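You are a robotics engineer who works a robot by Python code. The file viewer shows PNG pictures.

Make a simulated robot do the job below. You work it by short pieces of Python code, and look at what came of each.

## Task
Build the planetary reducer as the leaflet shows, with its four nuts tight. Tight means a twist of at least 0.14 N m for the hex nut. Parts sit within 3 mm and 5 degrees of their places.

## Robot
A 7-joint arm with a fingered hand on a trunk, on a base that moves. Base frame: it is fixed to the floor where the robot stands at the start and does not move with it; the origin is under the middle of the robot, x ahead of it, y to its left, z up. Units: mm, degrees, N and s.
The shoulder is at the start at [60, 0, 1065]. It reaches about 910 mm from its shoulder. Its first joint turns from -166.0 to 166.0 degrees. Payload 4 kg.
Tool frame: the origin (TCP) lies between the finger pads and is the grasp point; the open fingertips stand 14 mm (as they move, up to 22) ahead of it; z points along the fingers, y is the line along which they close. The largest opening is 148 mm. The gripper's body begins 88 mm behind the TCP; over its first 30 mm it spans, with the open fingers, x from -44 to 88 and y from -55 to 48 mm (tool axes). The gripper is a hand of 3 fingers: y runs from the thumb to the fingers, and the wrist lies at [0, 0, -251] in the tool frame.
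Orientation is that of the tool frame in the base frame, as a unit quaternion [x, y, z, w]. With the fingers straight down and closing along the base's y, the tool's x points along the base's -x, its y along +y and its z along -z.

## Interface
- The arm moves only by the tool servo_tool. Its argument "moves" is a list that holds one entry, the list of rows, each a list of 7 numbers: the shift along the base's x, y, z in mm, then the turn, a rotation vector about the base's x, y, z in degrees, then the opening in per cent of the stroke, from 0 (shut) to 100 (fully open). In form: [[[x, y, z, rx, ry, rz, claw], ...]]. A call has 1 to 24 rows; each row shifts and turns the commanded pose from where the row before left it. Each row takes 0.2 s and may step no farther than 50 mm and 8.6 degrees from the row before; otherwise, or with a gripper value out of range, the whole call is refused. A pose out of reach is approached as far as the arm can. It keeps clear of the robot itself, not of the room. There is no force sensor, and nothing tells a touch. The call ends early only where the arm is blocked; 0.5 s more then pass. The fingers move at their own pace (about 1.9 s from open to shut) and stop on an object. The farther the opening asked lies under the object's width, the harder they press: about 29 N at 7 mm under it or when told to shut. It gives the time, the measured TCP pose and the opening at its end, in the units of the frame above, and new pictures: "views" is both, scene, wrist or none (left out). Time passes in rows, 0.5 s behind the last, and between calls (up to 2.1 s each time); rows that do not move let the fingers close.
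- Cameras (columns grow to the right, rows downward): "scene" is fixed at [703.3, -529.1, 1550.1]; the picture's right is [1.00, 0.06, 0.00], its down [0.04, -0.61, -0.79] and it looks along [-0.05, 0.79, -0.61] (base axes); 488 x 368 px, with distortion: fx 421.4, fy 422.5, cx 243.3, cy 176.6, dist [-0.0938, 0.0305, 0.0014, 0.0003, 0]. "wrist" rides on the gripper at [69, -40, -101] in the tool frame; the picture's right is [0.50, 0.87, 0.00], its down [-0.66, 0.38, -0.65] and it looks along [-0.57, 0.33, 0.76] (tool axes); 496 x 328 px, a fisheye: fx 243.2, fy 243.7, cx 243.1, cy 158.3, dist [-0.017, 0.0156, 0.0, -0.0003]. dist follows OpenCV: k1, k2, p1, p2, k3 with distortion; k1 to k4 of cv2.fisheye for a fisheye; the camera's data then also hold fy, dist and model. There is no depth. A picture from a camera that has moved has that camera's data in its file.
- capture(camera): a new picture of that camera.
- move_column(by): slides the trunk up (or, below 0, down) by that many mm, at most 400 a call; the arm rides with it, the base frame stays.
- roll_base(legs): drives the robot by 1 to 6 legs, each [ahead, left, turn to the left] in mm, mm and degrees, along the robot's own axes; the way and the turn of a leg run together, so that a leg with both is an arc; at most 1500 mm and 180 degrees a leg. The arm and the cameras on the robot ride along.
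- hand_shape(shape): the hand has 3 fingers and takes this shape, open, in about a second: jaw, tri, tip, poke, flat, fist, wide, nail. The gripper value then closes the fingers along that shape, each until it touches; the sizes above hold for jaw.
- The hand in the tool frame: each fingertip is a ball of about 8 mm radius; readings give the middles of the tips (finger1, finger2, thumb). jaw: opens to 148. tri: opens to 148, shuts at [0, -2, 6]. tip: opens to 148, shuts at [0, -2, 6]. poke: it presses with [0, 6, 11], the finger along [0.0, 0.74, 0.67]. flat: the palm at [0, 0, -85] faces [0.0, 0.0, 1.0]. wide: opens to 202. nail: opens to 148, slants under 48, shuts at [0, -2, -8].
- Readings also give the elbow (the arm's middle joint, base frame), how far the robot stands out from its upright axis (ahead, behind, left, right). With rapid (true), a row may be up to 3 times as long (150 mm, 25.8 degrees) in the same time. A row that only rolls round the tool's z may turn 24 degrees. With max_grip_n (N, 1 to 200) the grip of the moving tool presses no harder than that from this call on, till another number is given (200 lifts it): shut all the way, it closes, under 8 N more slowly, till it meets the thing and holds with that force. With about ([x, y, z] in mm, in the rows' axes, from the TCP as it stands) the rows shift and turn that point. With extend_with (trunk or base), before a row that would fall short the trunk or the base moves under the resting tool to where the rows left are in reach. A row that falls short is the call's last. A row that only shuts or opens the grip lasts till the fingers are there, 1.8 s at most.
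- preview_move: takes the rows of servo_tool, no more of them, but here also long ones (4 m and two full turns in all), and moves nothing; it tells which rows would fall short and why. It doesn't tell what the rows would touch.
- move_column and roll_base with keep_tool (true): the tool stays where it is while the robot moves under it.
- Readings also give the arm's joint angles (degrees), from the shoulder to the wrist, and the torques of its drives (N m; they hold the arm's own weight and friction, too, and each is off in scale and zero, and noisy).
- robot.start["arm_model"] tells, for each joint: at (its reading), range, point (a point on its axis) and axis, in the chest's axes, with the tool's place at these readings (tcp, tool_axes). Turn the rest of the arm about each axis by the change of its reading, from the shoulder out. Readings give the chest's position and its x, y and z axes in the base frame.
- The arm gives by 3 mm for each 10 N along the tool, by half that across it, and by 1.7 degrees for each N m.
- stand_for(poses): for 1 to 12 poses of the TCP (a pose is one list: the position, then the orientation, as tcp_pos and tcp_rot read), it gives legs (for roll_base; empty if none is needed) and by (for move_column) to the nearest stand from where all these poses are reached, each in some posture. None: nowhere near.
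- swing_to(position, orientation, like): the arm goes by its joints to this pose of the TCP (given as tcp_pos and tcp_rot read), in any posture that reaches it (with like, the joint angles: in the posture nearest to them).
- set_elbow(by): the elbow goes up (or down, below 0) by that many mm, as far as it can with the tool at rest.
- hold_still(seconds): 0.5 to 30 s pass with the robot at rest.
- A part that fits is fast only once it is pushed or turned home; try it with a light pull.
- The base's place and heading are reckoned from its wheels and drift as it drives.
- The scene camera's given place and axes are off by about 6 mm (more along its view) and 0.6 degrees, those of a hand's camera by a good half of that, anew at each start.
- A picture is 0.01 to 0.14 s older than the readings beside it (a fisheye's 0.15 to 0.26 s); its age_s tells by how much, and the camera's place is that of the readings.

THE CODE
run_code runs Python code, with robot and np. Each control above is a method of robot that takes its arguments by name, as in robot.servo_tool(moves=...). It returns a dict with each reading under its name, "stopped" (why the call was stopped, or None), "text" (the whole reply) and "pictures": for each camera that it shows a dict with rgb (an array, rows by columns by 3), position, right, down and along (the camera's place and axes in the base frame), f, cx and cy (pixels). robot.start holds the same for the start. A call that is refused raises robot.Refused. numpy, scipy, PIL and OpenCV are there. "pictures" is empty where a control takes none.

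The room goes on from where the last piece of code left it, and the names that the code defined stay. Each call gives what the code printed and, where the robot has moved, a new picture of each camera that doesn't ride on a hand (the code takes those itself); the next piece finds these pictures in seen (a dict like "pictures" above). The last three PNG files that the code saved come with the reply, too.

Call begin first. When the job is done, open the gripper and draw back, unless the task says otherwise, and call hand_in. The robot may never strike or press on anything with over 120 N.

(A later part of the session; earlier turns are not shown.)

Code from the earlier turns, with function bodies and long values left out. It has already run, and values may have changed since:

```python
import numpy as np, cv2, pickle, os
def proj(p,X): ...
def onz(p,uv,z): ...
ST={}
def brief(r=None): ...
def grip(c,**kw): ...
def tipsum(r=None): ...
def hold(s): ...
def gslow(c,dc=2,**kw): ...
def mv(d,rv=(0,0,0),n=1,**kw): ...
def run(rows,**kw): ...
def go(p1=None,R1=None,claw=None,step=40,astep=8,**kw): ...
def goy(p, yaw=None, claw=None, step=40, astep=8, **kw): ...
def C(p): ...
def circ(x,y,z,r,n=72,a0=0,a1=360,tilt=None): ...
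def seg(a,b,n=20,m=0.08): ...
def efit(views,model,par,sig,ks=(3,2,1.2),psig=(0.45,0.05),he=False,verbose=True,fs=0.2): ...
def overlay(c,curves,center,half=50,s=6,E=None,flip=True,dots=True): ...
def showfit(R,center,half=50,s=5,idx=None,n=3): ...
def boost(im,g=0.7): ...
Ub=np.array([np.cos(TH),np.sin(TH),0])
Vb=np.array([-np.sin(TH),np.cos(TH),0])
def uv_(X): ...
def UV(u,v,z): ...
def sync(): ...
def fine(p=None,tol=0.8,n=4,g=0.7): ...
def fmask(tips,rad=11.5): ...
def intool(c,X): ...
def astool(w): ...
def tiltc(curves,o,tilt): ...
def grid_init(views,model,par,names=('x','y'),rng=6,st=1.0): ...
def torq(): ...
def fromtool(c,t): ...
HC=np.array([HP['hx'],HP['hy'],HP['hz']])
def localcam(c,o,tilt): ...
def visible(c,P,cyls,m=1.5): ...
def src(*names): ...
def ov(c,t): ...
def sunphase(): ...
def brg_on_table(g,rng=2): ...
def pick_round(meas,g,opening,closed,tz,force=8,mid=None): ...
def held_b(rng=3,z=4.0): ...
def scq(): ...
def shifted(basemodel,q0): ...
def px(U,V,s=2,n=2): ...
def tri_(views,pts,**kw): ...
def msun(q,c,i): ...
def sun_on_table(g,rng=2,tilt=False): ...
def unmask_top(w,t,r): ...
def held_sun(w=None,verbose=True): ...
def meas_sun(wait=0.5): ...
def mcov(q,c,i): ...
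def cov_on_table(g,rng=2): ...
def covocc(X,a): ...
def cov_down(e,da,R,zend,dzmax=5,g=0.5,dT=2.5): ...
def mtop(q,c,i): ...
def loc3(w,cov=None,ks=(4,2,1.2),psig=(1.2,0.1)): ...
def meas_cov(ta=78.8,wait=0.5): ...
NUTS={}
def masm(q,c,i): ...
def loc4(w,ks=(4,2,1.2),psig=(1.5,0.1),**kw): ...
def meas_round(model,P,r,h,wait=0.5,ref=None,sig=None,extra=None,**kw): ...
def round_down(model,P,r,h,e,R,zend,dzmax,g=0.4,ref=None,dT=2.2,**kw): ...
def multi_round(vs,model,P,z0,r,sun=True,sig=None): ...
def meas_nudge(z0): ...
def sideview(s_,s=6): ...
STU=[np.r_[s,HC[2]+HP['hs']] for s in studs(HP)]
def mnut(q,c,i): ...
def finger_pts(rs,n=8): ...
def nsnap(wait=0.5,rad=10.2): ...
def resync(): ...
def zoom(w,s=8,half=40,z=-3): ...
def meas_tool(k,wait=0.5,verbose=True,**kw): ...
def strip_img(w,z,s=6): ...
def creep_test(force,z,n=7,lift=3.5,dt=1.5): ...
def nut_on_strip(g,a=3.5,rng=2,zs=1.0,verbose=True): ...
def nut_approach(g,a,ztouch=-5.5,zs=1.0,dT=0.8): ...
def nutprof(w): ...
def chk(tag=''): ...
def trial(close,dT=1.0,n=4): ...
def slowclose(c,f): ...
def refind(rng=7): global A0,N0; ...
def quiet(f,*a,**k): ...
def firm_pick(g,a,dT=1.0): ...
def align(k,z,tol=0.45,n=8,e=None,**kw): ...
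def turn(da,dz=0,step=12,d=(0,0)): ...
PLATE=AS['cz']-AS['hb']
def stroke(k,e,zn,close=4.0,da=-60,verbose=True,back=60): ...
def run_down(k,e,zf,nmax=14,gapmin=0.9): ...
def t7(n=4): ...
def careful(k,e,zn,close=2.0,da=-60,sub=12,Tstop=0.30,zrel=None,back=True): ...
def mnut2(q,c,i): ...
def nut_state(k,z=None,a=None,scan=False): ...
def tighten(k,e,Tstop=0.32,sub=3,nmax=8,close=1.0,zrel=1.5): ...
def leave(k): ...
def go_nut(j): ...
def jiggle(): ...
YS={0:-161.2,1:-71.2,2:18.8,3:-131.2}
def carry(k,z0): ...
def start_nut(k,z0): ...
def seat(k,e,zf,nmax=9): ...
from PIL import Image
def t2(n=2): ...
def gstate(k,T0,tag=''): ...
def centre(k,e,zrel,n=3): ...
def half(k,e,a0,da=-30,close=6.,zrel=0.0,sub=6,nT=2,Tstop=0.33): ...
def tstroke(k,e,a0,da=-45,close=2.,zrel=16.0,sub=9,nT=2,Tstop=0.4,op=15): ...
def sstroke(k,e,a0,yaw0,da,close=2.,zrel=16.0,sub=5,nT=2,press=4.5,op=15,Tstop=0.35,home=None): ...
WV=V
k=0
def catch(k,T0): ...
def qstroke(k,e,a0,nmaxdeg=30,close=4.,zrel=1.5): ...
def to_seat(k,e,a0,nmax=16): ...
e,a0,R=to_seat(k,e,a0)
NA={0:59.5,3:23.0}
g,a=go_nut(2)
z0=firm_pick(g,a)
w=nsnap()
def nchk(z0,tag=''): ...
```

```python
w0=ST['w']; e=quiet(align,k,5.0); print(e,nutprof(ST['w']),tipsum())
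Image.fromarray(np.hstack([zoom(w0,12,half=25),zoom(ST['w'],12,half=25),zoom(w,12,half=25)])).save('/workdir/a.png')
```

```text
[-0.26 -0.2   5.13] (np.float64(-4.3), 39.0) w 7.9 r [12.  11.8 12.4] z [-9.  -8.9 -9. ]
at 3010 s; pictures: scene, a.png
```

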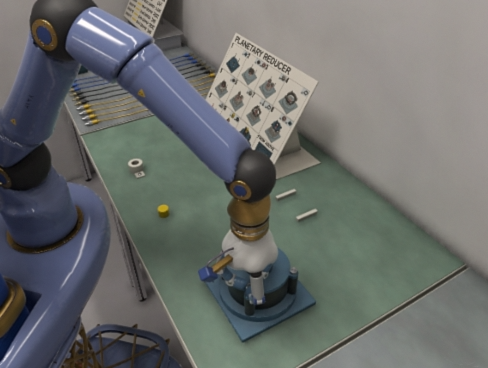

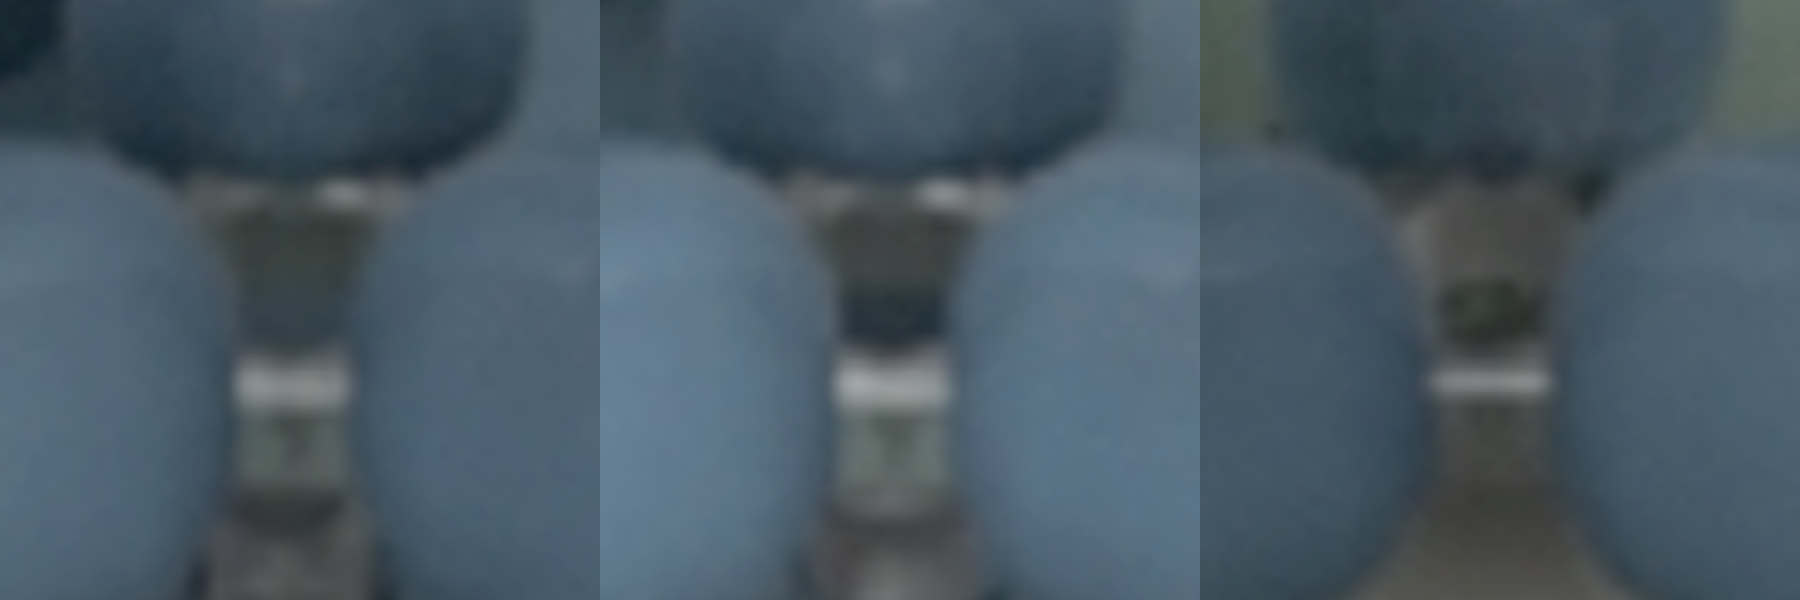

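```python
rt=ST['R'].apply([0.5,0.866,0]); fw=ST['R'].apply([0.866,-0.5,0])
off=-0.45*fw; off[2]=0; print(off)
mv(np.r_[-0.5*(e-off)[:2],-1.5]); e=meas_tool(k,verbose=False); print(e)
T0=torq()[1]; ims=[zoom(ST['w'],6,half=30)]; print(T0)
for i in range(12):
    mv(np.r_[-0.5*(e-off)[:2],-1.2]); e=meas_tool(k,verbose=False); dT=torq()[1]-T0; print(e,'dT %.1f'%dT,'lag',ST['p']-ST['cp'],tipsum())
    if i%3==1: ims.append(zoom(ST['w'],6,half=30))
    if dT>1.0: break
ims.append(zoom(ST['w'],6,half=30))
Image.fromarray(np.hstack(ims[-5:])).save('/workdir/a.png')
```

```text
[0.3  0.34 0.  ]
[-0.33 -0.29  5.19]
-13.81
[-0.6  -0.18  3.32] dT -0.3 lag [-0.79 -1.69 -0.11] w 7.8 r [12.  12.3 12.4] z [-9. -7. -9.]
[ 0.88 -0.35  1.45] dT -0.4 lag [-0.33 -2.25 -0.11] w 7.3 r [12.  12.3 11.8] z [-8.1 -7.  -7.8]
[ 0.37 -0.54  0.96] dT -0.1 lag [-1.04 -3.39  0.69] w 5.8 r [10.7 12.3 10.5] z [-8.4 -7.  -9.2]
[-0.87 -1.3  -0.93] dT -0.0 lag [-2.61 -4.63  0.59] w 4.1 r [10.7  6.8 10.2] z [ -8.4 -10.8  -7.9]
[-0.72 -0.81 -0.75] dT 0.8 lag [-3.19 -5.15  1.79] w 4.6 r [10.   6.8 10.2] z [ -7.7 -10.8  -7.9]
[-0.85 -0.71 -1.14] dT 2.1 lag [-3.7  -5.62  2.79] w 4.5 r [10.   6.8 10.2] z [ -7.7 -10.8  -7.9]
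at 3017 s; pictures: scene, a.png
```

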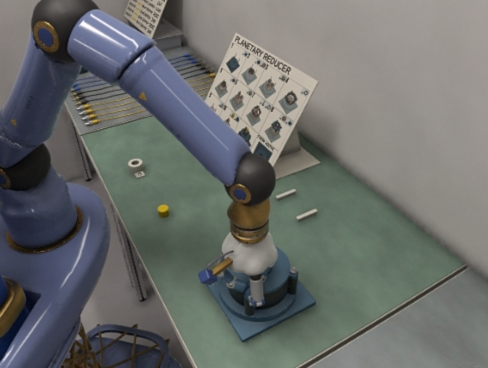

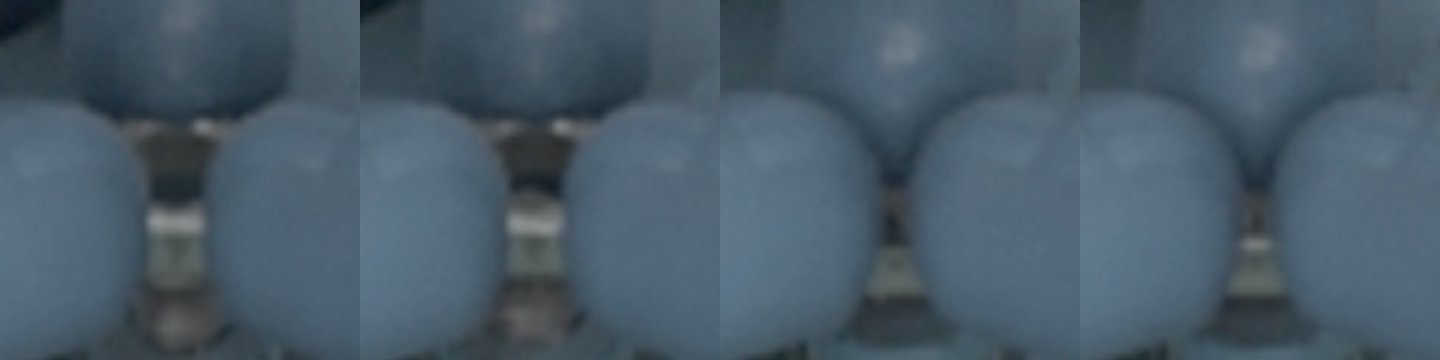

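```python
mv([-1.0,-1.5,2.0],n=2); gslow(14,2); hold(0.5)
e=meas_tool(k,skip=(k,)); e=centre(k,e,10.0,n=4)
NUTS[k]=HC[2]+68.3; e,zn,an,R=nut_state(k,scan=True); print('gap %.2f rel %.1f'%(zn-6.5-PLATE,(an-ST['yaw'])%60-30),R['q'],e,R['X']-STU[k])
Image.fromarray(np.hstack([boost(showfit(R,R['X'],40,8,n=1)),zoom(ST['w'],8)])).save('/workdir/a.png')
```

```text
t3021.0 tcp-stud [ 0.63  0.33 -1.38] tilt [-0.  0.] (195, 0.33) [ 0.81  1.06 -0.41] T [-13.88  -5.47   0.02] lag [-2.1  -3.22  0.49] w 20.3 r [18.1 18.3 18.7] z [-7.4 -7.5 -7. ]
gap 5.26 rel -2.0 (80, 0.15) [ 0.64 -0.2  -2.04] [-0.19 -0.01  0.22]
at 3025 s; pictures: scene, a.png
```

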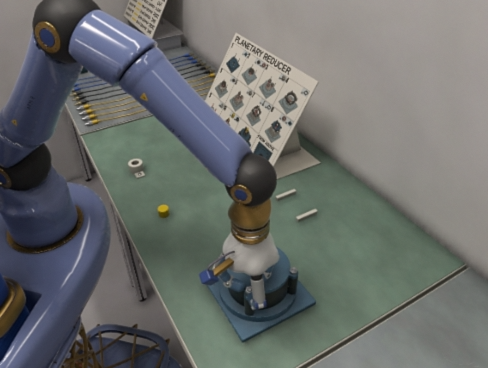

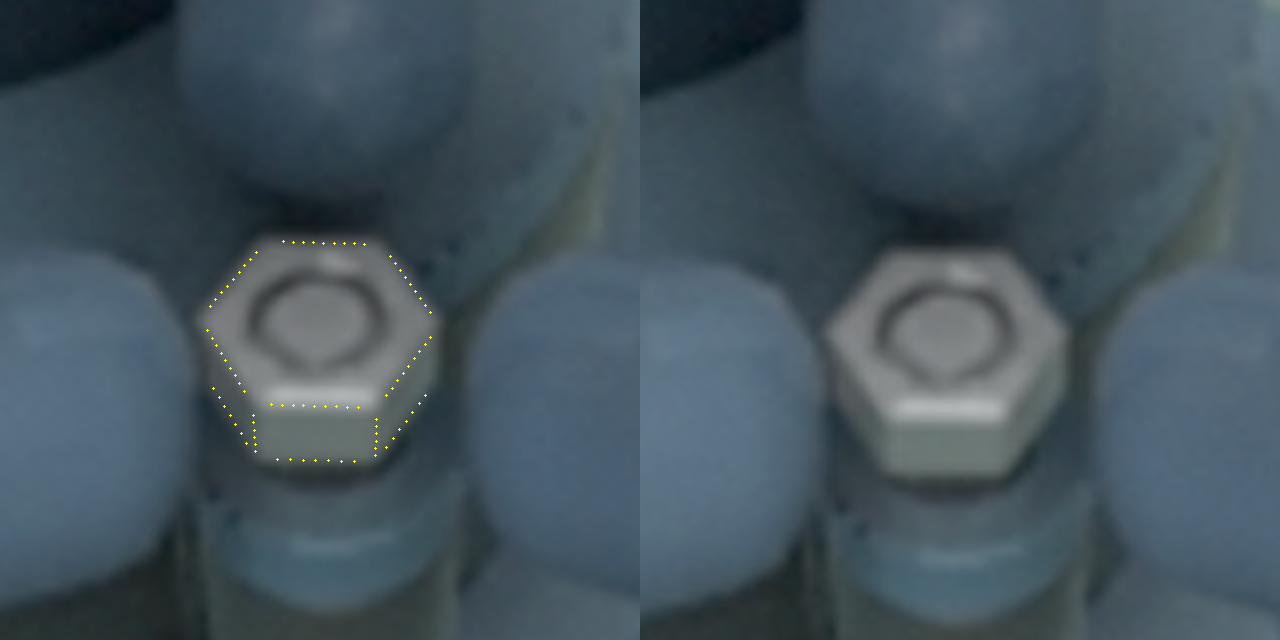

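```python
NUTS[k]=zn; grip(13); e=centre(k,e,zn-6.7-PLATE,n=6); print(e); T0=t2(2)
run([[0,0,0,0,0,0,c] for c in (9.,6.5,4.,4.)]); ST['claw']=4.
for i in range(3):
    mv([0,0,-0.9]); dT=torq()[1]-T0; print('dT %.1f'%dT,tipsum())
    if dT>0.7: break
e,zn,caught,im=catch(k,T0)
Image.fromarray(im).save('/workdir/a.png')
```

```text
[ 0.32 -0.43 -6.44]
dT 2.1 w 11.8 r [12.3 12.1 11.3] z [ -9.9 -11.  -10. ]
turned [ 0.03 -0.01 -6.31] T7 0.03 dT 1.4
   pull [ 0.05 -0.01 -6.31] dT 0.6
   pull [ 0.07 -0.03 -6.26] dT -0.6
   pull [-0.07  0.14 -5.49] dT -2.1
caught True
gap 5.26 rel -0.2 (73, 0.16)
at 3041 s; pictures: scene, a.png
```

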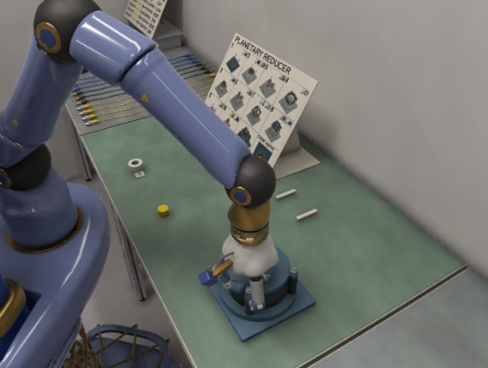

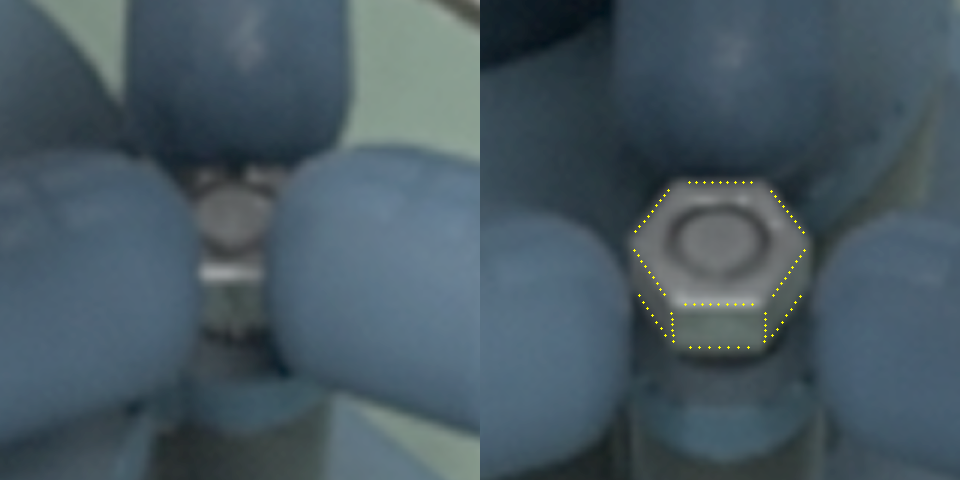

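```python
NUTS[k]=zn
e,zf,R=run_down(k,e,zn,nmax=28,gapmin=0.6)
Image.fromarray(boost(showfit(R,R['X'],40,6,n=1))).save('/workdir/a.png')
```

```text
t3046 gap 4.76 rel -1.0 (71, 0.21) | T7 0.01 T2 -12.6 yawlag -0.1 w 12.2 e [ 0.73 -0.44 -5.03] (189, 0.31)
t3052 gap 4.62 rel -1.2 (72, 0.19) | T7 0.01 T2 -12.6 yawlag -0.1 w 12.8 e [-1.13 -0.11 -6.87] (184, 0.33)
t3058 gap 3.73 rel -1.2 (70, 0.2) | T7 0.00 T2 -13.4 yawlag -0.3 w 11.6 e [ 0.2   0.85 -7.35] (191, 0.34)
t3063 gap 3.91 rel -2.8 (77, 0.21) | T7 0.03 T2 -12.4 yawlag -0.6 w 12.0 e [-0.39  0.05 -7.74] (186, 0.33)
t3068 gap 4.06 rel -0.7 (62, 0.24) | T7 -0.02 T2 -13.6 yawlag -0.1 w 11.9 e [ 0.07 -0.31 -8.91] (186, 0.27)
t3074 gap 3.97 rel -1.1 (77, 0.19) | T7 -0.01 T2 -13.2 yawlag -0.4 w 11.2 e [ 1.09  0.18 -8.3 ] (195, 0.34)
t3079 gap 3.65 rel 0.2 (75, 0.18) | T7 -0.04 T2 -11.9 yawlag 0.1 w 12.9 e [-0.71 -0.21 -7.46] (189, 0.3)
t3084 gap 3.48 rel -0.5 (76, 0.12) | T7 0.04 T2 -12.7 yawlag 0.1 w 12.5 e [ 0.22  0.33 -8.32] (194, 0.32)
t3089 gap 2.95 rel 0.3 (72, 0.24) | T7 0.02 T2 -12.9 yawlag -0.4 w 12.5 e [-1.08 -0.86 -9.4 ] (185, 0.37)
t3095 gap 3.03 rel -1.8 (74, 0.22) | T7 0.02 T2 -12.7 yawlag -0.1 w 12.8 e [ 0.44  0.7  -9.91] (182, 0.3)
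t3100 gap 2.53 rel 1.7 (68, 0.11) | T7 0.05 T2 -12.3 yawlag -0.4 w 14.1 e [ 0.37  1.15 -9.11] (193, 0.33)
t3106 gap 2.65 rel -1.0 (72, 0.15) | T7 0.05 T2 -10.8 yawlag -0.6 w 10.2 e [ 0.1   0.24 -9.31] (181, 0.31)
t3111 gap 2.17 rel -0.1 (71, 0.17) | T7 0.02 T2 -12.2 yawlag -0.7 w 12.3 e [-0.11 -0.05 -8.84] (182, 0.29)
t3116 gap 2.16 rel 2.1 (62, 0.24) | T7 0.03 T2 -11.9 yawlag -0.0 w 14.3 e [ -0.19  -0.71 -10.78] (179, 0.3)
t3122 gap 1.85 rel -1.1 (75, 0.19) | T7 0.01 T2 -12.1 yawlag -0.7 w 11.9 e [-0.05  1.14 -9.91] (183, 0.3)
t3127 gap 1.27 rel -1.8 (60, 0.14) | T7 0.05 T2 -13.7 yawlag -0.4 w 12.3 e [  0.69  -1.2  -10.39] (181, 0.28)
t3133 gap 1.30 rel -0.8 (65, 0.17) | T7 -0.05 T2 -12.9 yawlag -0.5 w 12.4 e [  0.1   -0.27 -10.62] (182, 0.3)
t3138 gap 1.02 rel -1.2 (66, 0.15) | T7 0.04 T2 -12.2 yawlag -0.4 w 12.4 e [ 0.09 -0.6  -9.93] (184, 0.28)
t3144 gap 0.99 rel -1.8 (56, 0.1) | T7 0.03 T2 -10.9 yawlag -0.7 w 10.2 e [-0.45  1.73 -9.37] (187, 0.29)
t3150 gap 0.52 rel 0.0 (60, 0.09) | T7 0.05 T2 -11.6 yawlag -0.4 w 12.7 e [  0.62  -0.82 -10.29] (183, 0.31)
t3155 gap 0.54 rel 1.3 (59, 0.11) | T7 0.01 T2 -11.5 yawlag -0.1 w 12.2 e [ -0.66  -0.45 -10.87] (184, 0.31)
filtered gap 0.48
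at 3155 s; pictures: scene, a.png
```

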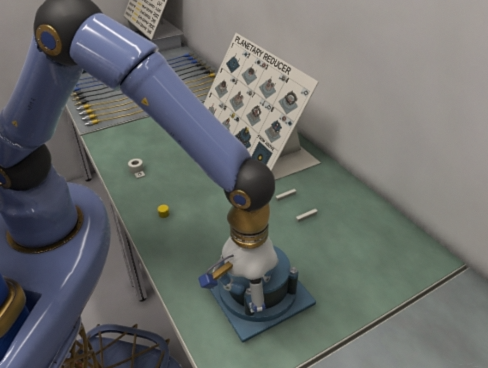

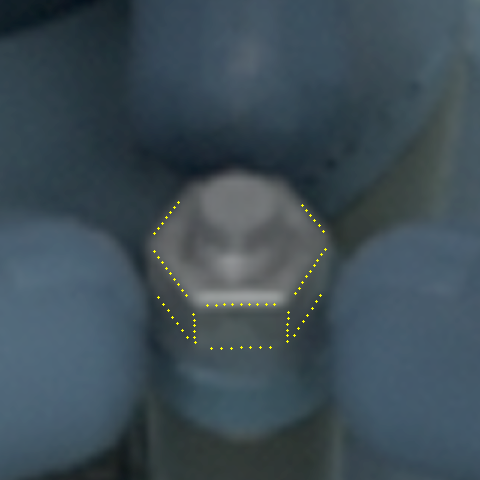

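```python
e,a0,R=to_seat(k,e,R['par']['a'])
Image.fromarray(boost(showfit(R,R['X'],40,6,n=1))).save('/workdir/a.png')
```

```text
t3163 from 20 hand -30 nut -29.2 T7 0.05 w 12.5 r [12.7 10.7 12.2] z [-10.4 -10.1 -10.2] | gap 0.28 a 20.9 (48, 0.18)
t3173 from -9 hand -30 nut -29.8 T7 0.06 w 11.9 r [11.5 12.  12.2] z [ -9.8 -10.   -9.3] | gap 0.04 a 51.2 (62, 0.16)
t3179 from 21 hand -30 nut -27.5 T7 -0.01 w 12.4 r [13.1 12.5 11.6] z [ -9.5  -9.8 -10.2] | gap -0.27 a 23.6 (55, 0.17)
t3187 from -6 hand -30 nut -31.9 T7 -0.02 w 10.8 r [11.7 12.  11.3] z [-9.8 -9.1 -8.9] | gap 0.35 a 51.8 (59, 0.12)
t3195 from 22 hand -30 nut -20.6 T7 0.05 w 9.0 r [11.5 10.4 12.7] z [-9.  -9.5 -9. ] | gap 0.19 a 31.2 (58, 0.12)
t3205 from 1 hand -30 nut -18.5 T7 0.06 w 8.4 r [ 9.8  9.3 11.1] z [ -9.9 -10.2  -9. ] | gap 0.27 a 12.7 (51, 0.2)
t3215 from -17 hand -26 nut -26.6 T7 0.10 w 9.7 r [12.5 11.8 12. ] z [-9.  -8.6 -8.8] | gap 0.11 a 46.1 (60, 0.16)
t3224 from 16 hand -30 nut -26.8 T7 0.20 w 12.1 r [13.  12.3 11.8] z [ -9.4 -10.6  -9.6] | gap 0.38 a 19.3 (47, 0.16)
t3234 from -11 hand -30 nut 3.5 T7 0.11 w 12.2 r [12.7 12.4 13.4] z [-9.3 -9.8 -9.1] | gap 0.33 a 22.8 (52, 0.15)
t3246 from -7 hand -30 nut 0.7 T7 0.08 w 12.1 r [13.1 12.7 12.4] z [-9.2 -9.3 -9.2] | gap 0.19 a 23.5 (43, 0.12)
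at 3246 s; pictures: scene, a.png
```

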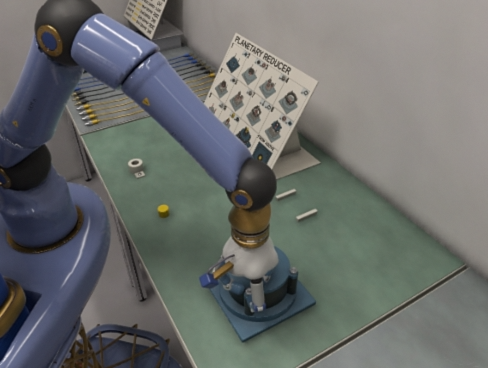

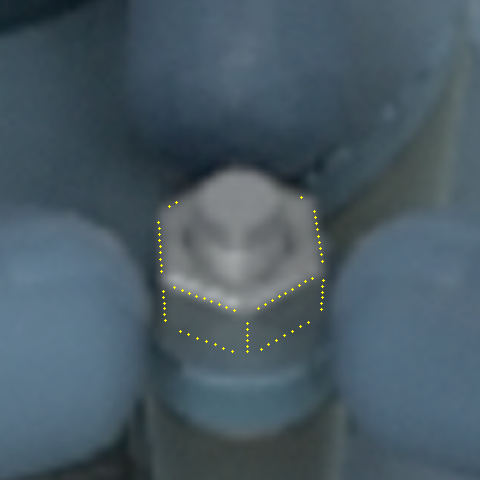

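```python
NA[2]=22.0; NUTS[2]=PLATE+6.6
def angle(k,n=3):
    A=[];Z=[]
    for i in range(n):
        e,z,a,R=nut_state(k,PLATE+6.5,scan=True); A.append((a-NA[k]+30)%60-30+NA[k]); Z.append(z-6.5-PLATE)
    return e,float(np.median(A)),np.round(A,1),round(float(np.median(Z)),2),R
def snug(k,e,a0,lead=6,steps=(6,4,4,4),close=1.,zrel=1.3,hi=None):
    hi=YS[k]+16 if hi is None else hi
    y=hi-((hi-(a0-30))%60)-lead
    turn(y-ST['yaw'],0,20); e=meas_tool(k,verbose=False,skip=(k,)); e=centre(k,e,zrel,n=5)
    Tz=t7(3); T20=torq()[1]; out=[]; ss=[]
    for i,s in enumerate(steps):
        pre=[[0,0,0,0,0,0,c] for c in (9.,6.5,4.,close,close)] if i==0 else []
        run(pre+[[0,0,-0.3,0,0,-s,close]]); ST['yaw']-=s; ST['claw']=close
        T=t7(2); out.append(T); ss.append('%.2f dT2 %.1f %s'%(T,torq()[1]-T20,tipsum()))
        if T>0.33 or (i>0 and T<max(out)-0.05): break
    grip(13); hold(0.5); Tz2=t7(3); turn(YS[k]-ST['yaw'],0.3*len(out),20)
    e,a,A,gap,R=angle(k)
    print('t%.0f start %.0f open T7 %.2f/%.2f  a %.1f -> %.1f'%(ST['r']['clock'],y,Tz,Tz2,a0,a),A,'gap',gap); print('   '+'\n   '.join(ss))
    return e,a,max(out)-(Tz+Tz2)/2,R
e,a0,A,gap,R=angle(k); print(a0,A,gap)
e,a0,Tm,R=snug(k,e,a0)
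```

```text
24.26687372095018 [24.3 24.5 24. ] 0.3
t3270 start -12 open T7 0.01/0.01  a 24.3 -> 3.4 [3.4 1.9 9.2] gap 0.29
   0.08 dT2 0.3 w 11.6 r [12.6 12.1 11.8] z [-9.8 -9.9 -9.8]
   0.13 dT2 1.5 w 11.3 r [12.7 12.1 11.8] z [-10.5  -9.9  -9.8]
   0.15 dT2 1.7 w 11.2 r [12.7 12.1 11. ] z [-10.5  -9.9 -10.4]
   0.20 dT2 2.8 w 11.2 r [12.7 12.2 11. ] z [-10.5  -9.5 -10.4]
at 3270 s; pictures: scene
```

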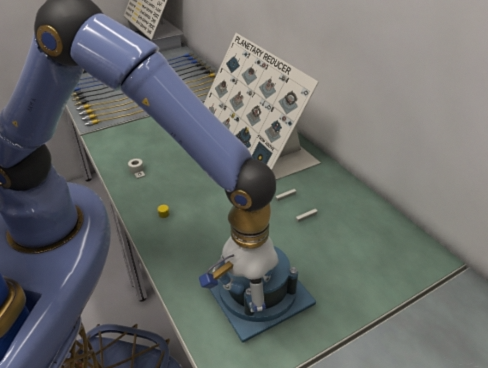

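```python
NA[2]=3.4
e,a0,Tm,R=snug(k,e,a0,steps=(4,3,3,3,3,3))
Image.fromarray(boost(showfit(R,R['X'],40,6,n=1))).save('/workdir/a.png')
```

```text
t3289 start 27 open T7 -0.02/0.00  a 3.4 -> -11.7 [-12.4 -11.7 -11.3] gap 0.25
   0.17 dT2 0.7 w 11.1 r [10.3 10.9 12.4] z [-10.6 -11.5  -9.5]
   0.16 dT2 1.2 w 11.1 r [10.3 10.9 12.4] z [-10.6 -11.5  -9.5]
   0.15 dT2 0.9 w 11.0 r [11.3 10.9 12.4] z [-10.6 -11.5  -9.5]
   0.16 dT2 1.1 w 10.8 r [10.8 10.9 12.8] z [ -9.8 -11.5  -8.5]
   0.12 dT2 2.0 w 10.7 r [10.8 10.9 12.3] z [ -9.8 -11.5  -9.9]
   0.13 dT2 2.0 w 10.7 r [10.8 10.9 12.3] z [ -9.8 -11.5  -9.9]
at 3289 s; pictures: scene, a.png
```

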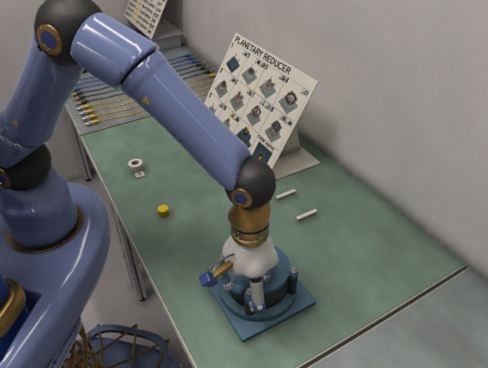

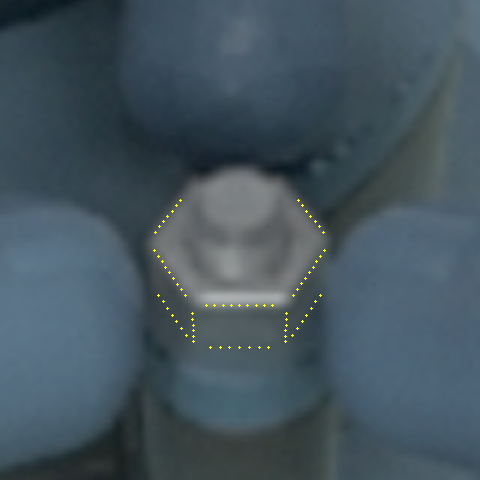

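```python
for i in range(4):
    NA[k]=a0-10; ap=a0
    e,a0,Tm,R=snug(k,e,a0,lead=4,steps=(8,6,6),hi=YS[k]+14)
    if ap-a0<4: break
NA[k]=a0
```

```text
t3311 start 14 open T7 0.00/0.01  a -11.7 -> -11.5 [-11.6 -11.5 -10.3] gap 0.32
   0.07 dT2 1.6 w 13.1 r [12.4 13.  13.2] z [-10.1  -9.6  -9.9]
   0.10 dT2 2.6 w 11.4 r [10.9 11.5 12.2] z [-10.5 -10.1 -10.5]
   0.14 dT2 2.8 w 9.9 r [11.6 11.8 12.2] z [-10.  -10.   -9.2]
at 3311 s; pictures: scene
```

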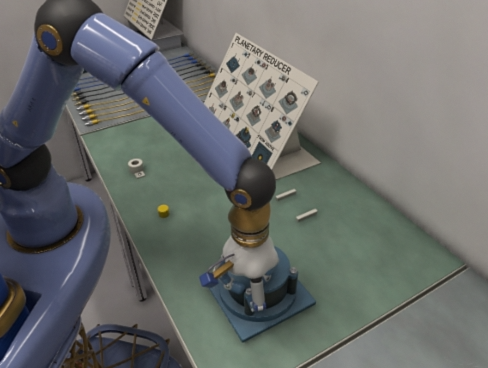

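```python
NA[2]=a0%60; leave(2)
pts={'ring':[(571,446),(1484,435),(691,985)],'tipA':[(303,567),(1121,576),(357,1135)],'tipB':[(320,592),(1142,614),(383,1167)],'throat':[(333,566),(1160,578),(404,1132)],'13':[(374,541),(1204,556),(462,1098)]}
for n,p in pts.items():
    r=tri_(WV,p); print(n,r,uv_(r[0] if isinstance(r,tuple) else r))
import inspect
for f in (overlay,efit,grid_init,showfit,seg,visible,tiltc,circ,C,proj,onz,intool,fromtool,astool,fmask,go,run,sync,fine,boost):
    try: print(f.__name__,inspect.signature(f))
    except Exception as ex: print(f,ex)
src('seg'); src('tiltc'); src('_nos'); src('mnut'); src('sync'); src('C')
```

```text
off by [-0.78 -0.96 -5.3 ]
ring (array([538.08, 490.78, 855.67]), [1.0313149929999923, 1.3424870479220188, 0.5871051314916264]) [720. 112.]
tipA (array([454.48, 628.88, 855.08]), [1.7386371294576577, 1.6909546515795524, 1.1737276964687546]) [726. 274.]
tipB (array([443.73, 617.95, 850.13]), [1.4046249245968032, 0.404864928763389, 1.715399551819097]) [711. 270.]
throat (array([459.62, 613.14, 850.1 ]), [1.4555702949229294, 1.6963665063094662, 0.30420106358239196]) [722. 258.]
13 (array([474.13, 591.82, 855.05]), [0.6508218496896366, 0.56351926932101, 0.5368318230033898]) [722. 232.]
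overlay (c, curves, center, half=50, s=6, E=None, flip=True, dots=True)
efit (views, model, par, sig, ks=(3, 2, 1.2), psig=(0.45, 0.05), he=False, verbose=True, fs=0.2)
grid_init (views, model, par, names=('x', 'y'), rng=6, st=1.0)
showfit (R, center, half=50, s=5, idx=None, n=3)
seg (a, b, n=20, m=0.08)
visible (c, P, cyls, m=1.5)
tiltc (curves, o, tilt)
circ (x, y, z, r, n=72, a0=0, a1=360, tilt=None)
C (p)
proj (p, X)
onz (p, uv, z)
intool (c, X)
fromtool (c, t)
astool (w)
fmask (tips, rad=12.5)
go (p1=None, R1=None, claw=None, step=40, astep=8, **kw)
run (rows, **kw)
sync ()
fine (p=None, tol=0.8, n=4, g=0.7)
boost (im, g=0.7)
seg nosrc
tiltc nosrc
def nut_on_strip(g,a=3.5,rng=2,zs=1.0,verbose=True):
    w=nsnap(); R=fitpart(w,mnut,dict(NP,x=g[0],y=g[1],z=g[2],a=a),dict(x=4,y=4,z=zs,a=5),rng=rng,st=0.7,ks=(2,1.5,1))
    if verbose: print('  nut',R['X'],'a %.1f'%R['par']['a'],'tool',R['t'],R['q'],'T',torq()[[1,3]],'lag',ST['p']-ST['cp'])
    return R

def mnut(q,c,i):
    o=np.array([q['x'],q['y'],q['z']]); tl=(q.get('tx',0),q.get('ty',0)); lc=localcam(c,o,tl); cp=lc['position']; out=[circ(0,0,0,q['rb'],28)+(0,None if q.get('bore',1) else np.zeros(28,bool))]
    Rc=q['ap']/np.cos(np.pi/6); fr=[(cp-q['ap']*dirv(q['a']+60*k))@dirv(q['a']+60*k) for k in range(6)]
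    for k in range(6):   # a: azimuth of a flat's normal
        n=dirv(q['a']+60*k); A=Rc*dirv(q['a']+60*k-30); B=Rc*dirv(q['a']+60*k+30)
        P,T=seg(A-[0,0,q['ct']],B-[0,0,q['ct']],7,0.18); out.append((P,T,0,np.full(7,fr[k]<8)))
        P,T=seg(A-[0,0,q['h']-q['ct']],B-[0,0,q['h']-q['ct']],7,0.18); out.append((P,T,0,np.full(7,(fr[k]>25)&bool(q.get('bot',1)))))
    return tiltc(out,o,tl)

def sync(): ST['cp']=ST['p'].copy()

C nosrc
at 3316 s; pictures: scene
```

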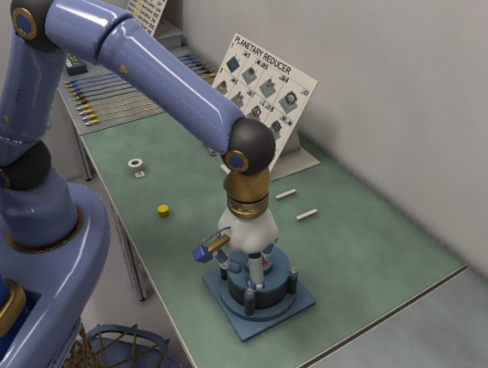

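```python
goy(np.r_[ST['cp'][:2],1030],step=15); grip(28); sync()
goy(UV(690,60,1030),63.5,step=30); goy(UV(715,196,960),step=25); brief()
SV=[]
for (u,v,z) in [(715,196,900),(721,290,880),(721,240,875),(721,140,880)]:
    goy(UV(u,v,z),step=15); SV.append(nsnap(0.6)); brief()
goy(UV(721,196,900),step=15)
def mosaic(VV,s=2): 
    ims=[boost(cv2.resize(np.ascontiguousarray(v['rgb'][::-1,::-1]),None,fx=s,fy=s,interpolation=cv2.INTER_CUBIC),0.8) for v in VV]
    if len(ims)%2: ims.append(ims[-1]*0)
    return np.vstack([np.hstack(ims[i:i+2]) for i in range(0,len(ims),2)])
Image.fromarray(mosaic(SV)).save('/workdir/a.png')
```

```text
off by [-0.88 -2.66 -5.9 ]
t 3324.0 p [487.6, 560.4, 960.1] q [-0.523, 0.852, -0.001, -0.003] w 40.0 J [33.3, 43.0, 21.0, 78.0, -15.9, 62.2, -80.6] stop None
t 3326.0 p [488.6, 559.7, 901.7] q [-0.523, 0.852, 0.0, -0.002] w 40.0 J [32.6, 47.7, 19.5, 80.5, -17.4, 54.9, -79.6] stop None
t 3328.3 p [442.6, 637.6, 879.1] q [-0.523, 0.852, -0.001, -0.002] w 40.0 J [22.3, 58.9, 18.7, 62.1, -18.0, 61.7, -74.2] stop None
t 3330.3 p [469.9, 599.4, 874.4] q [-0.523, 0.852, 0.0, -0.002] w 40.0 J [27.5, 54.7, 18.6, 71.8, -18.0, 56.5, -76.9] stop None
t 3332.8 p [526.7, 515.2, 879.1] q [-0.523, 0.852, 0.0, -0.002] w 40.0 J [38.7, 46.9, 18.7, 86.6, -17.8, 49.6, -84.5] stop None
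at 3334 s; pictures: scene, a.png
```

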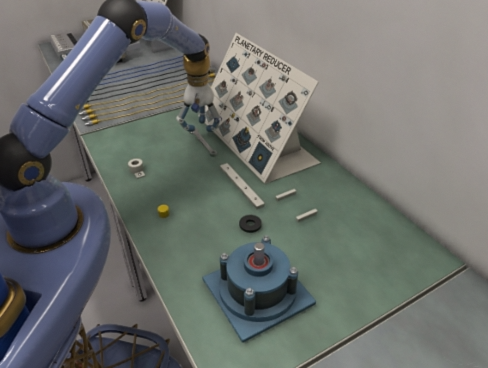

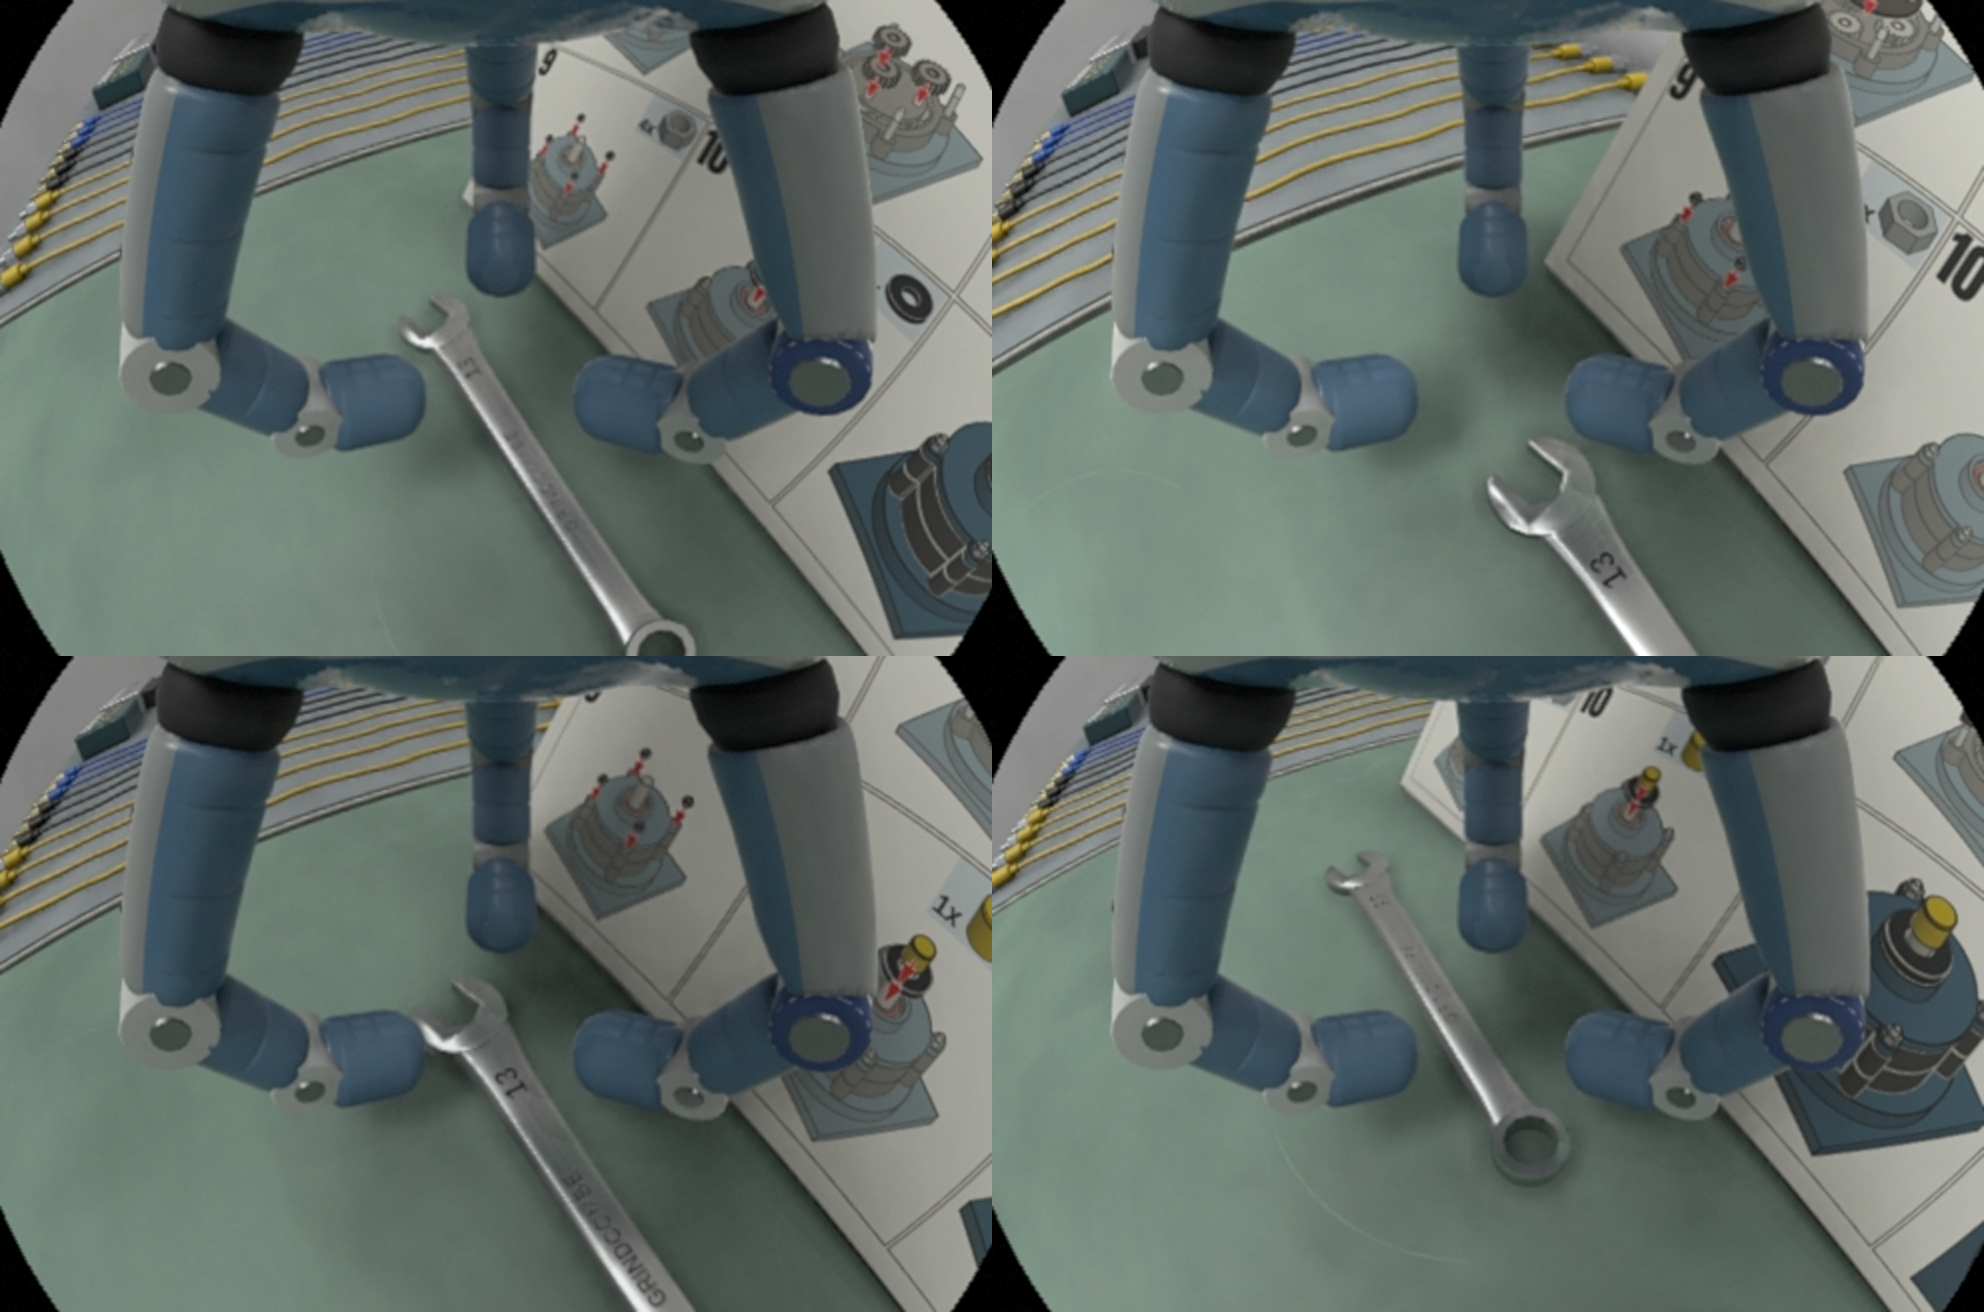

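```python
def ortho(w,o,ax,ay,xr,yr,s=8,c=None):
    c=c or C(w); xs=np.arange(xr[0],xr[1],1/s)+0.5/s; ys=np.arange(yr[1],yr[0],-1/s)-0.5/s
    X,Y=np.meshgrid(xs,ys); P=np.array(o)+X.reshape(-1,1)*ax+Y.reshape(-1,1)*ay
    uv=proj(c,P).astype(np.float32).reshape(X.shape+(2,))
    im=cv2.remap(w['rgb'],uv[...,0],uv[...,1],cv2.INTER_CUBIC); im=boost(im,0.8).copy()
    for x in range(int(np.ceil(xr[0]/10))*10,int(xr[1])+1,10):
        p=int((x-xr[0])*s); cv2.line(im,(p,0),(p,8),(255,255,0),1); cv2.putText(im,str(x),(p+2,20),0,0.4,(255,255,0),1)
    for y in range(int(np.ceil(yr[0]/5))*5,int(yr[1])+1,5):
        p=int((yr[1]-y)*s); cv2.line(im,(0,p),(8,p),(255,255,0),1); cv2.putText(im,str(y),(10,p+4),0,0.4,(255,255,0),1)
    return im
o=UV(720,0,853.5)
ims=[ortho(w,o,Vb,-Ub,(92,284),(-18,18),s=8) for w in (SV[0],SV[1],SV[2],SV[3],WV[1],WV[2])]
Image.fromarray(np.vstack(ims)).save('/workdir/a.png')
```

```text
at 3334 s; pictures: a.png
```

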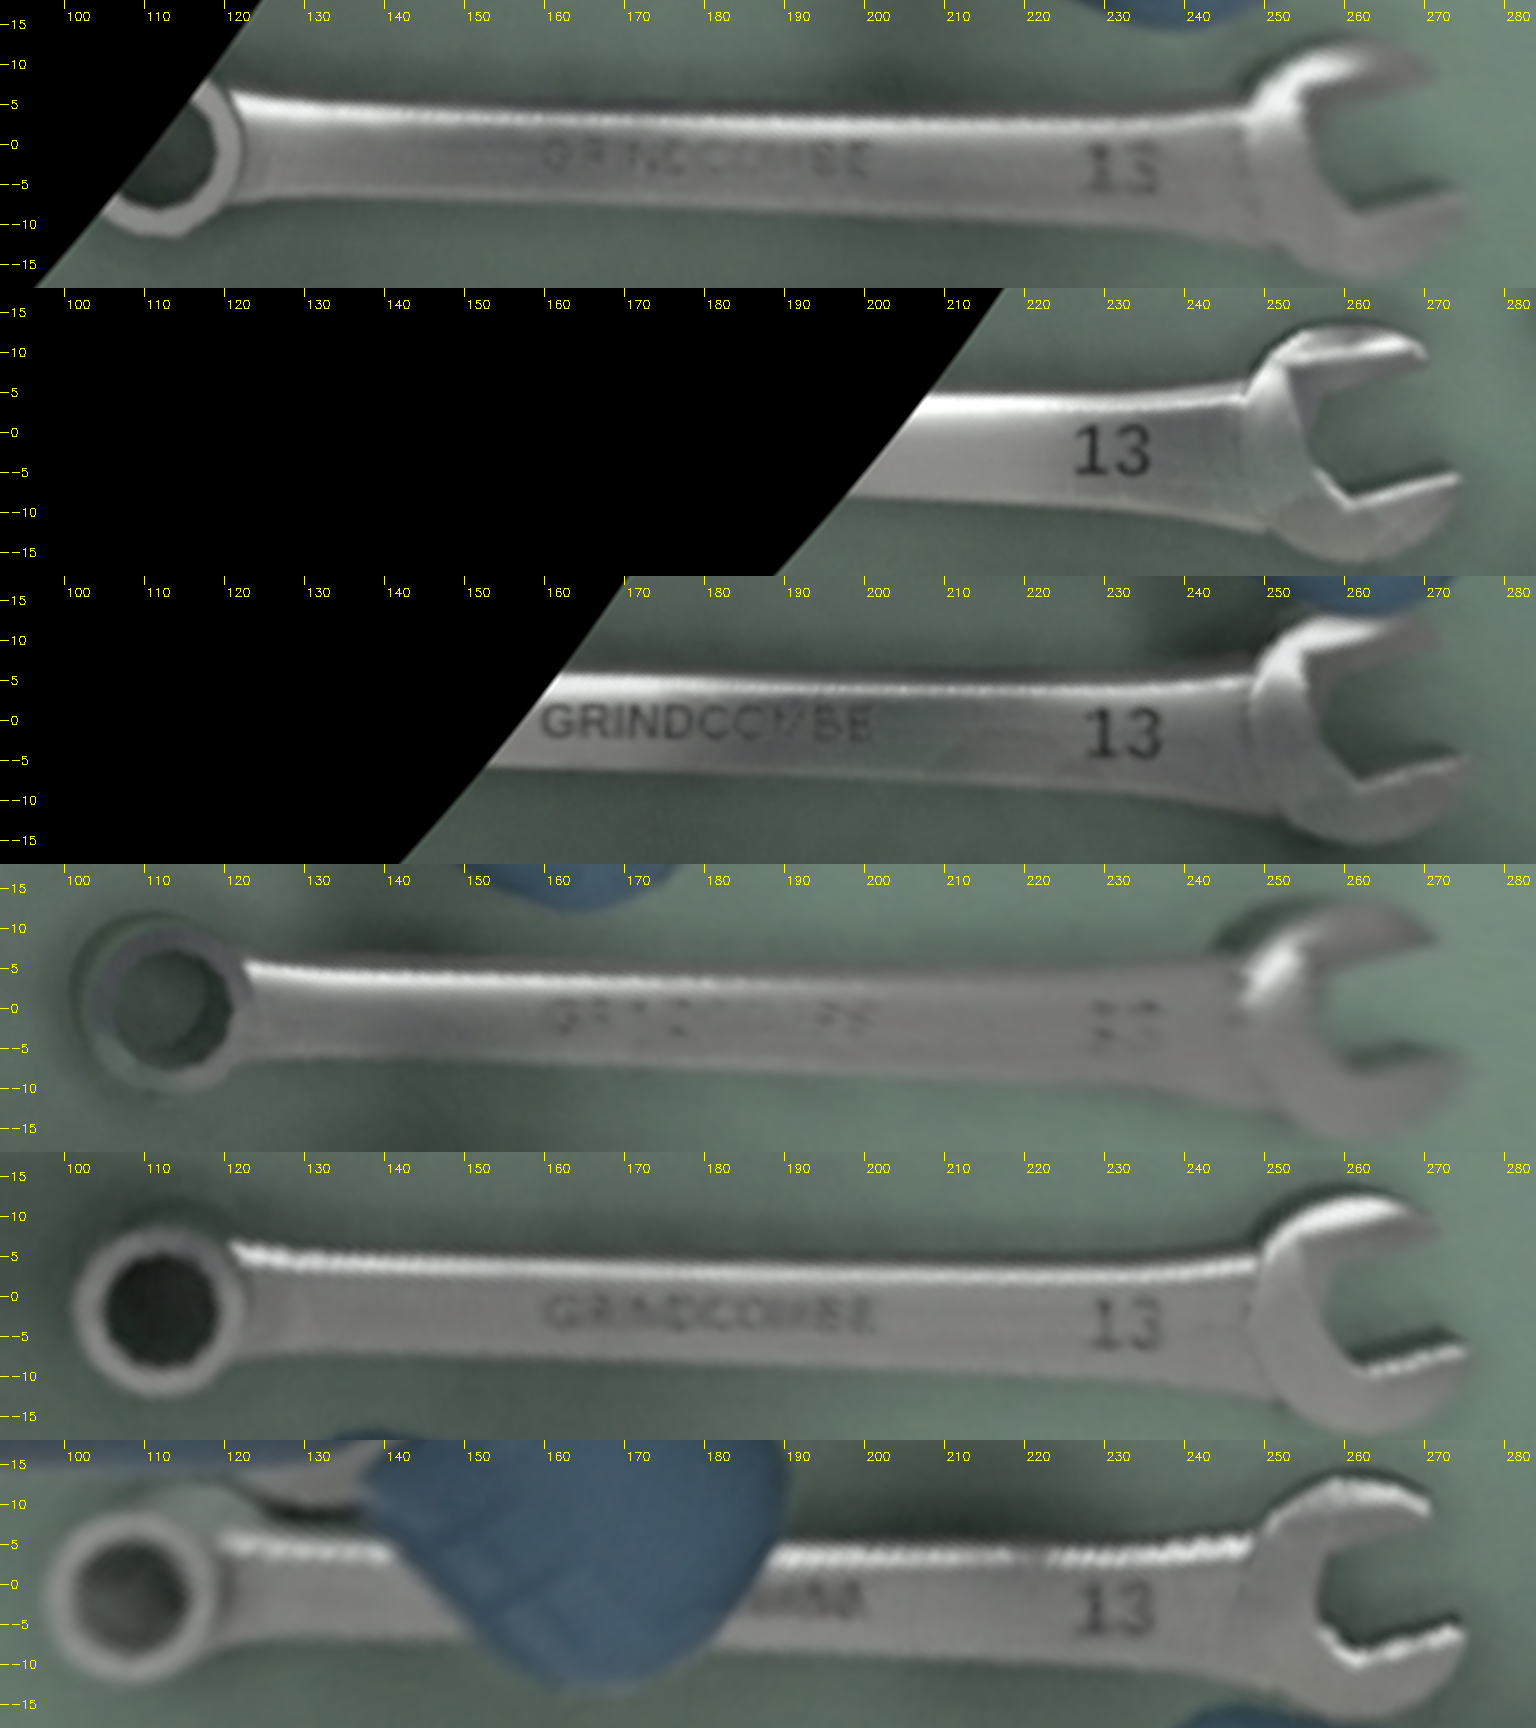

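```python
def rot2(a): a=np.radians(a); return np.array([[np.cos(a),-np.sin(a),0],[np.sin(a),np.cos(a),0],[0,0,1]])
def span_outline(q):
    # local frame: origin = nut centre on the head's top face, X along the handle toward the jaw; returns (P, outward normal, z top, z bottom)
    S=rot2(q['sa']); out=[]; zt,zb=-q['rr'],-q['th']+q['rr']
    xs=np.linspace(-1,8.5,8)
    for sg in (1,-1):
        P=np.c_[xs,np.full(8,sg*q['hw']),np.zeros(8)]@S.T; N=np.tile([0,-sg,0.],(8,1))@S.T; out.append((P,N,zt,zb))
        an=np.radians(sg*np.linspace(48,122 if sg<0 else 112,12)); N=np.c_[np.cos(an),np.sin(an),0*an]
        out.append((([q['cx'],0,0]+N*[q['Rx'],q['R'],0])@S.T,N@S.T,zt,zb))
        xh=np.linspace(-128,-36,26); out.append((np.c_[xh,q['hy']+sg*(q['hh']+q['ht']*(xh+80)/50),0*xh],np.tile([0,sg,0.],(26,1)),-q['h0']-q['rh'],-q['h0']-q['h1']+q['rh']))
    an=np.radians(np.linspace(145,215,7)); N=np.c_[np.cos(an),np.sin(an),0*an]; out.append((([q['tc'],0,0]+N*9.0)@S.T,-N@S.T,zt,zb))
    an=np.radians(np.linspace(55,305,20)); N=np.c_[np.cos(an),np.sin(an),0*an]; out.append(([-q['L'],q['hy'],0]+N*q['Rr'],N,q['zr'],q['zr']-7))
    return out
def mspan(q,c,i):
    o=np.array([q['x'],q['y'],q['z']]); tl=(q.get('tx',0),q.get('ty',0)); cp=localcam(c,o,tl)['position']; A=rot2(q['a']); out=[]
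    for j,(P,N,zt,zb) in enumerate(span_outline(q)):
        P=P@A.T; N=N@A.T; d=cp-P; f=(d*N).sum(1)/np.linalg.norm(d,axis=1); P=P.copy(); P[:,2]=zt+(zb-zt)*np.clip(0.5+f/0.1,0,1)
        out.append((P,np.c_[-N[:,1],N[:,0],0*f],0,np.full(len(P),j not in q.get('no',()))))
    return tiltc(out,o,tl)
o=UV(721.4,263.3,854.0)
SP=dict(x=o[0],y=o[1],z=854.0,a=122.2,tx=0.,ty=0.,sa=16.0,hw=6.7,cx=-1.0,R=14.4,Rx=14.4,hy=-2.3,hh=6.0,ht=0.2,h0=0.6,h1=3.8,rh=1.0,rr=0.5,th=5.0,tc=1.5,L=151.5,Rr=10.5,zr=1.0)
VV=[C(w) for w in SV]+[C(dict(w,mask=fmask(w['tips'],10.2))) for w in WV[1:]]
R=efit(VV,mspan,SP,dict(x=3,y=3,z=1.5,a=2,sa=2,hw=0.3,cx=1,R=1,Rx=1,hy=1,hh=0.7,ht=0.3,th=0.7,h1=0.7,h0=0.5,tc=1,L=2,Rr=0.7,zr=1.5),ks=(3,2,1.5,1.2),psig=(0.6,0.05))
print({k_:round(float(v),2) for k_,v in R['par'].items()})
Image.fromarray(boost(showfit(R,UV(721,255,853),45,6,n=3))).save('/workdir/a.png')
```

```text
x=455.98(0.55) y=617.43(0.59) z=855.26(0.58) a=121.93(0.06) sa=17.75(0.56) hw=7.01(0.09) cx=-1.77(0.65) R=14.30(0.11) Rx=14.71(0.26) hy=-3.35(0.24) hh=5.45(0.07) ht=0.54(0.04) th=2.41(0.28) h1=5.12(0.39) h0=0.51(0.34) tc=2.38(0.65) L=150.59(0.76) Rr=10.87(0.10) zr=-1.07(0.37)
 n/med: 104/0.14 50/0.15 74/0.17 110/0.14 118/0.12 79/0.23
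{'x': 455.98, 'y': 617.43, 'z': 855.26, 'a': 121.93, 'tx': 0.0, 'ty': 0.0, 'sa': 17.75, 'hw': 7.01, 'cx': -1.77, 'R': 14.3, 'Rx': 14.71, 'hy': -3.35, 'hh': 5.45, 'ht': 0.54, 'h0': 0.51, 'h1': 5.12, 'rh': 1.0, 'rr': 0.5, 'th': 2.41, 'tc': 2.38, 'L': 150.59, 'Rr': 10.87, 'zr': -1.07}
at 3334 s; pictures: a.png
```

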